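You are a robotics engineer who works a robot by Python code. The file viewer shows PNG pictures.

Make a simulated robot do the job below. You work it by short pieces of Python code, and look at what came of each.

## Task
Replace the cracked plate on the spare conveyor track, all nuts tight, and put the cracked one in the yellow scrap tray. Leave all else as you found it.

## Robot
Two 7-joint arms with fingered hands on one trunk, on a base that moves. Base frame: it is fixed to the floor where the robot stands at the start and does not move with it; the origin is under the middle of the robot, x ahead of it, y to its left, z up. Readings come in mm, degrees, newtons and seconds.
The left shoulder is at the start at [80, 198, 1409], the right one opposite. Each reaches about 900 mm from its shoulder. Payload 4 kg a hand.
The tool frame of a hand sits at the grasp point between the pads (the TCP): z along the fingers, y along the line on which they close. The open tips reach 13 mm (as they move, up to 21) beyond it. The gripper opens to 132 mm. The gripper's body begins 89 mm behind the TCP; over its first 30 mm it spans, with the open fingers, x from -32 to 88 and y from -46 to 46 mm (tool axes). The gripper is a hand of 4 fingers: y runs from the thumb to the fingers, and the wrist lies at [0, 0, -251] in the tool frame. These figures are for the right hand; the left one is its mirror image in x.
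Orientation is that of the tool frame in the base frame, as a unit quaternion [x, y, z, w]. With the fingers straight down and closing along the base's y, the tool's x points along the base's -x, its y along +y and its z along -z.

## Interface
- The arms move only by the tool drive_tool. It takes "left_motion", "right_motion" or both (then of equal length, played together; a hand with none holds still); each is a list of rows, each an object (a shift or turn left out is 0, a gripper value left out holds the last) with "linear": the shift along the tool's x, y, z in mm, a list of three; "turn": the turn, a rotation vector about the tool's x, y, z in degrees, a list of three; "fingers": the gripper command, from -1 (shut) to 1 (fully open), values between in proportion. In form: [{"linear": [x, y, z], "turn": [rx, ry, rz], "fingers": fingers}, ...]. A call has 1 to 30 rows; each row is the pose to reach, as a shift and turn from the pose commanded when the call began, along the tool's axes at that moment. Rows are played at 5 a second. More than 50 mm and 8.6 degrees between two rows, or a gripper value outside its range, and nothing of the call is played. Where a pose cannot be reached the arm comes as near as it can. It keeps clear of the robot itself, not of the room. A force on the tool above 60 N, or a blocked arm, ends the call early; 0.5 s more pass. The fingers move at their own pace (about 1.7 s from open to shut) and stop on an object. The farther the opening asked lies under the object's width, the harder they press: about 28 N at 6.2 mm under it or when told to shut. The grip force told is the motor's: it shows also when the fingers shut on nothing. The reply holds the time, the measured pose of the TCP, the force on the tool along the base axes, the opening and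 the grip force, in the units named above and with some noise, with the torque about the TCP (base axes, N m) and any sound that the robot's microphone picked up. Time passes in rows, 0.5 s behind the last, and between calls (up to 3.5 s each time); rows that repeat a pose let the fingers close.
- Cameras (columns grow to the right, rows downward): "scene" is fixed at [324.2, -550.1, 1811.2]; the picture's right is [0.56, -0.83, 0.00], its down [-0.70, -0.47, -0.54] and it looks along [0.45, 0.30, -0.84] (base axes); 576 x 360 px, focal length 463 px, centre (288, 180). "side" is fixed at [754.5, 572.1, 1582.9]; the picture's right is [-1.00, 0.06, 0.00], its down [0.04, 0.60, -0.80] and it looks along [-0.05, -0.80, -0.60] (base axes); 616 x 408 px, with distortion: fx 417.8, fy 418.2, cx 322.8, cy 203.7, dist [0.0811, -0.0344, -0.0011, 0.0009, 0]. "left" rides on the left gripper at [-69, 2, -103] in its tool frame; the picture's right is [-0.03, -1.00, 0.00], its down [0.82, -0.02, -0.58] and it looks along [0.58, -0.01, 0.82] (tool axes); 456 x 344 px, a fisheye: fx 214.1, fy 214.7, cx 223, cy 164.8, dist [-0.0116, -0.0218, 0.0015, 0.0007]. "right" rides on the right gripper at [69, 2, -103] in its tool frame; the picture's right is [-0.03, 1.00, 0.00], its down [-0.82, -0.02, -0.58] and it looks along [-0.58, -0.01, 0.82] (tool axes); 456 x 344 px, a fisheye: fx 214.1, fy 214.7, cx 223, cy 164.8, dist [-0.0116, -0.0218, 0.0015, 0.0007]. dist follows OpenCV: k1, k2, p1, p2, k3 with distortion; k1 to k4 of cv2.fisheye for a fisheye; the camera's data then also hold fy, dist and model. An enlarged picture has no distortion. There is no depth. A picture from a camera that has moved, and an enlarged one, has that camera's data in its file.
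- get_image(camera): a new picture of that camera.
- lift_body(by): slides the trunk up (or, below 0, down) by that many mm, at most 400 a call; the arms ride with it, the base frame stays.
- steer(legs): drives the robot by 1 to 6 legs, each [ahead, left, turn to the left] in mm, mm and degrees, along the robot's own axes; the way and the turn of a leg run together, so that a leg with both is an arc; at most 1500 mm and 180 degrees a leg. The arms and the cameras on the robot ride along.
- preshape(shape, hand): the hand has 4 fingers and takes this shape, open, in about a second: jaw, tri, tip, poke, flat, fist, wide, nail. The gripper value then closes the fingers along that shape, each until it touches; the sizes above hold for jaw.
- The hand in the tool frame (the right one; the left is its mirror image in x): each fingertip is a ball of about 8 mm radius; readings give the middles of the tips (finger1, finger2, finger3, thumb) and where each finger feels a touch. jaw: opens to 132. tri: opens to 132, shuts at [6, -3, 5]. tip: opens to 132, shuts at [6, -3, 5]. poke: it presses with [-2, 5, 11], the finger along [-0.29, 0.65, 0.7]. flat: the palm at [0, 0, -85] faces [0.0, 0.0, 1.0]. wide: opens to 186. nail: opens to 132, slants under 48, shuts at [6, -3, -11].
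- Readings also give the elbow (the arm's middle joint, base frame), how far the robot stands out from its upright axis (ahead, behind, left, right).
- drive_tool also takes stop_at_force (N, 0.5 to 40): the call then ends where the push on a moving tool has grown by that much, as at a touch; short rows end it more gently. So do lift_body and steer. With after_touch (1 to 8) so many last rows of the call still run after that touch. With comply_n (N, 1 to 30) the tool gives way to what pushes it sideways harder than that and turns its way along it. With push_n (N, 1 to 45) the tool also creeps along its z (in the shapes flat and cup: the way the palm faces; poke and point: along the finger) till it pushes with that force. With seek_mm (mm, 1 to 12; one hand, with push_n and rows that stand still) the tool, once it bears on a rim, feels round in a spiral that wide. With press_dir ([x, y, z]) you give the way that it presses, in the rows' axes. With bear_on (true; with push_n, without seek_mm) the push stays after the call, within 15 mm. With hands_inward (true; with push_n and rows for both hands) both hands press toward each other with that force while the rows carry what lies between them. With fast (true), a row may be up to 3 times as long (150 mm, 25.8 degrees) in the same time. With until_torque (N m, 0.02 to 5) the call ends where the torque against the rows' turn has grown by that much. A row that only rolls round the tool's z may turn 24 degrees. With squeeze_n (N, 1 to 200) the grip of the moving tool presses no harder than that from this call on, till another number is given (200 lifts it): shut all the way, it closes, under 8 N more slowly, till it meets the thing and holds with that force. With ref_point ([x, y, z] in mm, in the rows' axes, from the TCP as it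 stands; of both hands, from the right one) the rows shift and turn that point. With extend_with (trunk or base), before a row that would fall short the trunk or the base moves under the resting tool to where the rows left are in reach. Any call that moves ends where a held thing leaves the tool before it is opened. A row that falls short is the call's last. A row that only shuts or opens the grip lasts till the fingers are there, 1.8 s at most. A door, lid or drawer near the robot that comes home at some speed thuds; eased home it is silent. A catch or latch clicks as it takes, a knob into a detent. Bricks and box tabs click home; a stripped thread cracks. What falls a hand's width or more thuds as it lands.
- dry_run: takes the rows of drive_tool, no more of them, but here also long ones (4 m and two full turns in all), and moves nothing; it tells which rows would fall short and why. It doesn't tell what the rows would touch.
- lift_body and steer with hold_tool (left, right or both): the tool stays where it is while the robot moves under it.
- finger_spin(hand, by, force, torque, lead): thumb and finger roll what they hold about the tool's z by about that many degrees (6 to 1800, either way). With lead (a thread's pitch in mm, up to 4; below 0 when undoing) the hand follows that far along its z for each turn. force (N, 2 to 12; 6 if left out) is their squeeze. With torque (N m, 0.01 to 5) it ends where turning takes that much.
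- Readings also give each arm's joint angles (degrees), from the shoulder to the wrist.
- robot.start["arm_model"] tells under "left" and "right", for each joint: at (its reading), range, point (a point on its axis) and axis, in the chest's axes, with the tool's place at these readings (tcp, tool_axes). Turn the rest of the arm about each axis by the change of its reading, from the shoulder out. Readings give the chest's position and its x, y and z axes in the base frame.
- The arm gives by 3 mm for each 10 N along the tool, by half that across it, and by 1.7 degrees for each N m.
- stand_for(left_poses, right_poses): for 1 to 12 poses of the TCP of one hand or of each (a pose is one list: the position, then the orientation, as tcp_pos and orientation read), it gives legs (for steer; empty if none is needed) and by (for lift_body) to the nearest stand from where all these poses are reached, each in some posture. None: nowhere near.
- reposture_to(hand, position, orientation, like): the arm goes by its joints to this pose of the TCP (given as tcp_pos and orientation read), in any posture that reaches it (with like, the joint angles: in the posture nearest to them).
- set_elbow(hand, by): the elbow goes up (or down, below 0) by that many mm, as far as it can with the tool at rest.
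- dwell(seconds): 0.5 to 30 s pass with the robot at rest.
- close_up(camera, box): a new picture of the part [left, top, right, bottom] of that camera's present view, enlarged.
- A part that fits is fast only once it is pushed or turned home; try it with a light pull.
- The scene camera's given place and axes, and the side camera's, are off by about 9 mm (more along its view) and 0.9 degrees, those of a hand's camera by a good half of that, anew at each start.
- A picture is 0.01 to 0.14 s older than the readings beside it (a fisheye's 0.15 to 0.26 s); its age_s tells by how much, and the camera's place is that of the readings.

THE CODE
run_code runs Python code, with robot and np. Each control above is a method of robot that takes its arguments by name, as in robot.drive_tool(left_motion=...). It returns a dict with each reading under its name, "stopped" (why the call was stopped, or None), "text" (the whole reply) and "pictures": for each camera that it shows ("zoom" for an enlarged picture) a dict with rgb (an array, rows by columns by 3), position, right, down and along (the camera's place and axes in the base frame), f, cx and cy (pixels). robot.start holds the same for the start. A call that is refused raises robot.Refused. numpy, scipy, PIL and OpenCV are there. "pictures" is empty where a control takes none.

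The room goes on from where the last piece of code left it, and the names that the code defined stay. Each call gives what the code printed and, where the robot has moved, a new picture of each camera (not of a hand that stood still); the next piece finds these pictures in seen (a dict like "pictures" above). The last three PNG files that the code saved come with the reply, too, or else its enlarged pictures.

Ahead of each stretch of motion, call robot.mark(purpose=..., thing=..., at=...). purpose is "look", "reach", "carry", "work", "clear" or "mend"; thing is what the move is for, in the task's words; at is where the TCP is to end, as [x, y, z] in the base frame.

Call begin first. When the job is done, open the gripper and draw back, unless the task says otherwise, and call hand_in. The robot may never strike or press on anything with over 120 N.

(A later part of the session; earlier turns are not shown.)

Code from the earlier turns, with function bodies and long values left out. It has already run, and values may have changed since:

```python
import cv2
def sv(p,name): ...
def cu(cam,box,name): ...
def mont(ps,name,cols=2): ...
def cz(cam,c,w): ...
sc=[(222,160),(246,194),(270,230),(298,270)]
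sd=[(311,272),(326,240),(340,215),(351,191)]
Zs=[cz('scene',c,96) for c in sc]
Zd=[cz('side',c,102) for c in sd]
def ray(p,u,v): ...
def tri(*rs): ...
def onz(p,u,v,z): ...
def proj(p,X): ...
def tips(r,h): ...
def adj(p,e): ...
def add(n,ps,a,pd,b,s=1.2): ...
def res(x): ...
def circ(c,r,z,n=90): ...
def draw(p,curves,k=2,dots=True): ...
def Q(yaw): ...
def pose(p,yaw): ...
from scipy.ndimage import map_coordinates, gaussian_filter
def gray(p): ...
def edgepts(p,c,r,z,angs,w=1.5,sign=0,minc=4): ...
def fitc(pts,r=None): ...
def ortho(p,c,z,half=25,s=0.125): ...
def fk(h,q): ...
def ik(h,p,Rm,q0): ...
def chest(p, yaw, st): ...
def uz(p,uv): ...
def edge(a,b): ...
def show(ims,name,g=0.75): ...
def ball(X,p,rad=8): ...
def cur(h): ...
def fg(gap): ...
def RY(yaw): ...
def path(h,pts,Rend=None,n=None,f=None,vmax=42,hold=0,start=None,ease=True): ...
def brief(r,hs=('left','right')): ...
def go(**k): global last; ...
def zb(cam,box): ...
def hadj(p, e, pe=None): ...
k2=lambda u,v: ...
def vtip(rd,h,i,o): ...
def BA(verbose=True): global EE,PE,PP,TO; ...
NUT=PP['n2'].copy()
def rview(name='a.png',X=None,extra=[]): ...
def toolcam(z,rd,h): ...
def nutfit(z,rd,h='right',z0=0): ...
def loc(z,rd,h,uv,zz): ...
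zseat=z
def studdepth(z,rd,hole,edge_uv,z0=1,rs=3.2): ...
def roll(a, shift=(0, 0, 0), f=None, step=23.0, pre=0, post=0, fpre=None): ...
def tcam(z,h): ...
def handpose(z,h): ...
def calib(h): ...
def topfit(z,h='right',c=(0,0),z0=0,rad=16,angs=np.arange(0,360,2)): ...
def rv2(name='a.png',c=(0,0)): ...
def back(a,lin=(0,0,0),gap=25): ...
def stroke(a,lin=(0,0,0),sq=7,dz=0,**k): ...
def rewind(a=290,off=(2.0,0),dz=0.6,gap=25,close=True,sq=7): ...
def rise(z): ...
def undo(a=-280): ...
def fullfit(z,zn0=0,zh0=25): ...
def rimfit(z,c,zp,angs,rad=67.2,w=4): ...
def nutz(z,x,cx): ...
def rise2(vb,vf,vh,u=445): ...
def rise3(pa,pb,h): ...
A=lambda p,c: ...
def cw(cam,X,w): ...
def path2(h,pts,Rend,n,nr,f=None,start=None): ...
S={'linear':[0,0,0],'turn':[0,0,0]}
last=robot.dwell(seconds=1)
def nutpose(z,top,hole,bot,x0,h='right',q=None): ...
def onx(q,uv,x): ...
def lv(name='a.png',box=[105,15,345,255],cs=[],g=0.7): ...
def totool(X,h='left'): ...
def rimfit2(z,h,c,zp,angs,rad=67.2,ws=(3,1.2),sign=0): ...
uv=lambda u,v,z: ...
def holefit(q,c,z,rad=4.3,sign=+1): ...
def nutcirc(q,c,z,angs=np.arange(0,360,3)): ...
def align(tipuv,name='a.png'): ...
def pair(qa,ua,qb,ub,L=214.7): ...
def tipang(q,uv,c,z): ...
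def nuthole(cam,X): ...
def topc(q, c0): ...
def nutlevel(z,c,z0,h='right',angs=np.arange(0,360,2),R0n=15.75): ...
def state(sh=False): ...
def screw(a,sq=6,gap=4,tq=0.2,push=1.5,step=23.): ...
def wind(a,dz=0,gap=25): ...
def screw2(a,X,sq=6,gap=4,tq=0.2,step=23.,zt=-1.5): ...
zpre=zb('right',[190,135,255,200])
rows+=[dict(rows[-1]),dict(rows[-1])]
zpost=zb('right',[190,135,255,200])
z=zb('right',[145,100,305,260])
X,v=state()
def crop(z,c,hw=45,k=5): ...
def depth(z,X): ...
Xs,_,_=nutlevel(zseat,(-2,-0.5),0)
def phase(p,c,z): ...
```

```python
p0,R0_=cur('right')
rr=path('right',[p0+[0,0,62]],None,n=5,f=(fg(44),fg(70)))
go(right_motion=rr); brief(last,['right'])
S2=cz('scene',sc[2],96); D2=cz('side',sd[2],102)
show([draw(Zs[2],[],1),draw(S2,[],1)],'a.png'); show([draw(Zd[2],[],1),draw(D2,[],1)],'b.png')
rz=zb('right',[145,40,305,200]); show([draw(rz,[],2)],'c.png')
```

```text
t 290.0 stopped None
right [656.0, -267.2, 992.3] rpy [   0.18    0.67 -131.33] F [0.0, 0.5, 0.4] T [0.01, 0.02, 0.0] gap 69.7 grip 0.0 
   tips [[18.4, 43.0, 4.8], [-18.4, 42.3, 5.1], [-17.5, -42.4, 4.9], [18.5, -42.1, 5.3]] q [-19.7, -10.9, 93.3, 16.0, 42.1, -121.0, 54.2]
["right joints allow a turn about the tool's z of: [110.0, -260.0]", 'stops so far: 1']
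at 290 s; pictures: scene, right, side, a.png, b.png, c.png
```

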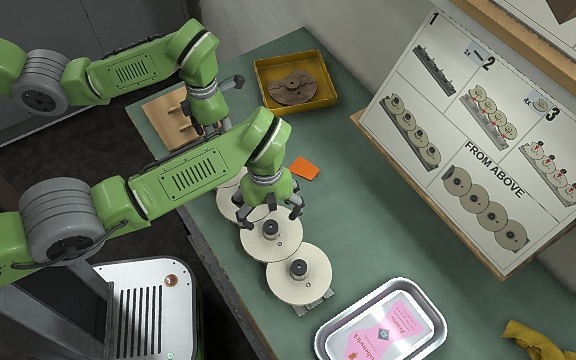

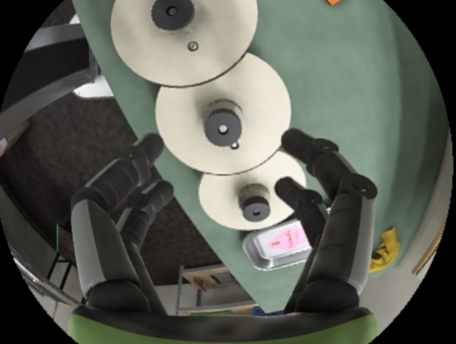

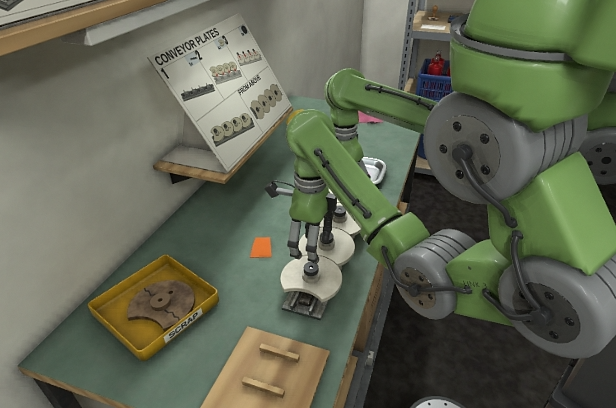

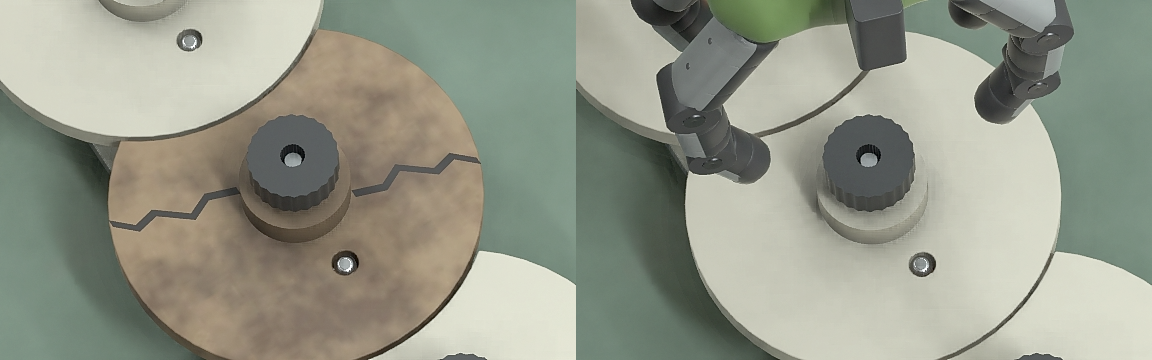

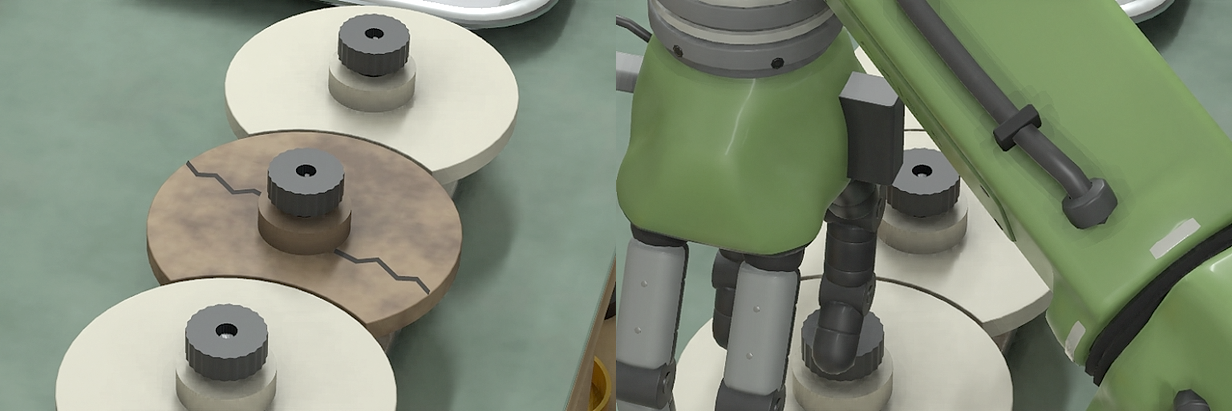

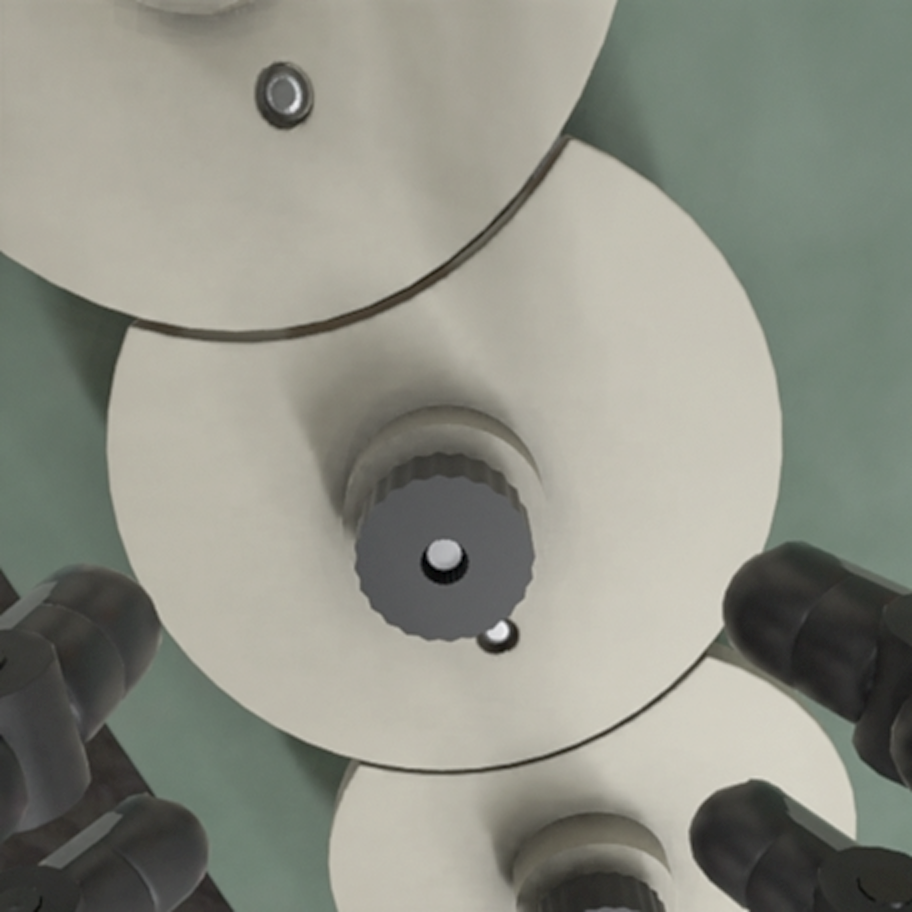

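```python
def hz(p,c): 
    h,r_,e=holefit(p,c[:2],932.6); return h[:2]
def dzv(p,c,a,b):
    d=c-p['position']; k=d[:2]/-d[2]; return ((b-a)@k)/(k@k)
for cam,Z0,cc,w in (('scene',Zs,sc,96),('side',Zd,sd,102)):
    for i in ((2,3) if cam=='scene' else (2,0)):
        c=PP[f'n{i}']; p0_=A(Z0[i],cam); a=hz(p0_,c); out=[]
        for k in range(3):
            p1=A(cz(cam,cc[i],w),cam); b=hz(p1,c); out.append(dzv(p1,c,a,b))
        print(cam,i,'shift',b-a,'dz',np.round(out,3))
print(phase(A(S2,'scene'),PP['n2'],932.6))
```

```text
scene 2 shift [-0.04 -0.02] dz [ 0.04 -0.06 -0.09]
scene 3 shift [-0.02  0.02] dz [-0.03  0.1  -0.01]
side 2 shift [-0.    0.11] dz [-0.08 -0.08 -0.09]
side 0 shift [-0.02  0.01] dz [-0.01 -0.01 -0.01]
(np.float64(5.9), np.float64(0.17), 237, np.float64(4.6))
at 290 s; pictures: 362_zoom.png, 363_zoom.png, 364_zoom.png
```

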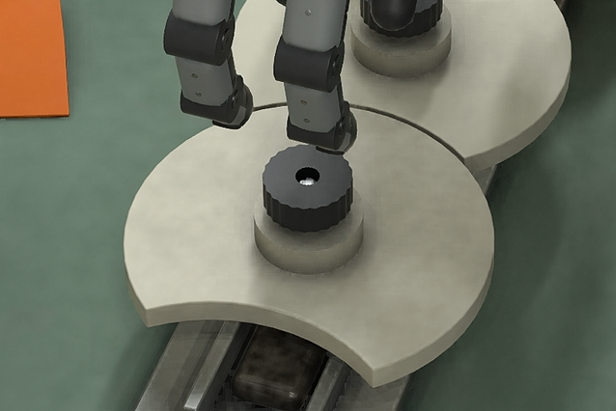

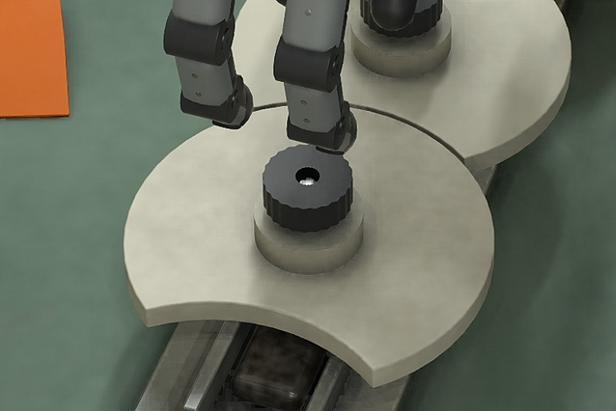

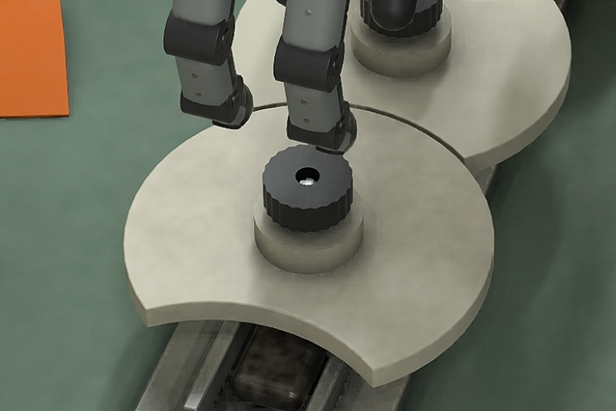

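```python
robot.mark(purpose='clear',thing='conveyor track',at=[540.0,-300.0,1030.0])
pl,_=cur('left')
rr=path('right',[[540,-300,1030]],None,n=7,f=(fg(70),1))
rl=path('left',[[668,-62,1030]],None,n=7,f=(fg(46),1))
d=robot.dry_run(left_motion=rl,right_motion=rr); print(d['text'])
if 'every row is in reach' in d['text']:
    go(left_motion=rl,right_motion=rr); brief(last)
```

```text
every row is in reach
left fingertips at the last pose, as now bent (base frame): [[695.0, -40.0, 1025.0], [661.0, -26.0, 1025.0], [638.0, -84.0, 1026.0], [672.0, -98.0, 1026.0]]
right fingertips at the last pose, as now bent (base frame): [[585.0, -314.0, 1025.0], [561.0, -341.0, 1024.0], [497.0, -285.0, 1024.0], [521.0, -258.0, 1024.0]]
t 291.9 stopped None
left [666.0, -62.6, 1029.7] rpy [ -0.34  -0.07 -22.48] F [-0.5, 0.6, -0.1] T [-0.01, -0.01, 0.0] gap 125.1 grip 0.1 
   tips [[-17.9, 73.0, 6.3], [18.4, 72.8, 4.9], [18.3, -72.5, 6.0], [-19.0, -73.1, 5.5]] q [-19.2, -51.6, 91.1, 77.3, 111.4, 157.9, -113.6]
right [541.0, -300.2, 1028.8] rpy [   0.33    0.73 -131.22] F [0.7, 0.6, 0.6] T [0.03, -0.01, 0.0] gap 130.3 grip 0.1 
   tips [[18.3, 73.9, 5.6], [-17.5, 73.4, 4.7], [-17.9, -74.4, 5.0], [17.8, -74.3, 5.1]] q [-6.6, -33.1, 96.2, 48.3, 57.9, -144.2, 57.0]
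["left joints allow a turn about the tool's z of: [60.0, -290.0]", "right joints allow a turn about the tool's z of: [110.0, -240.0]", 'stops so far: 1']
at 292 s; pictures: scene, right, left, side
```

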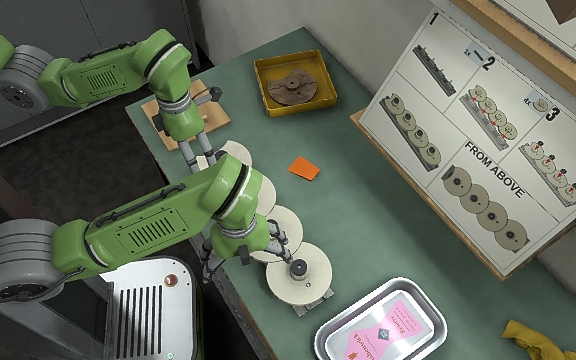

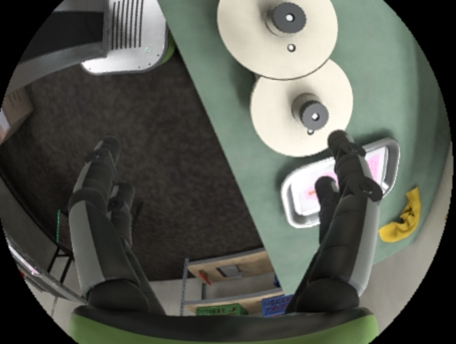

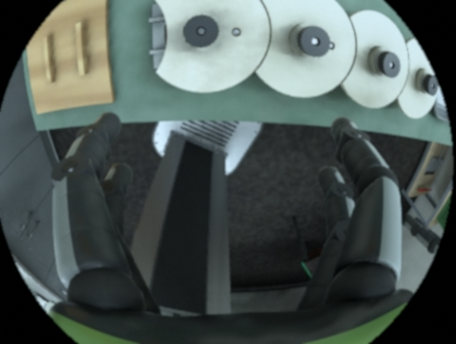

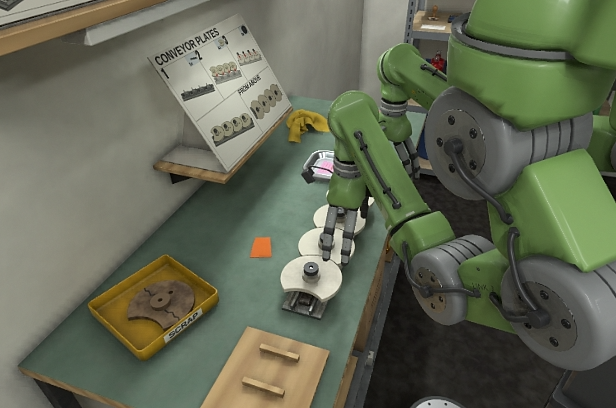

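Request:
hand_in()

```text
Handed in.
```

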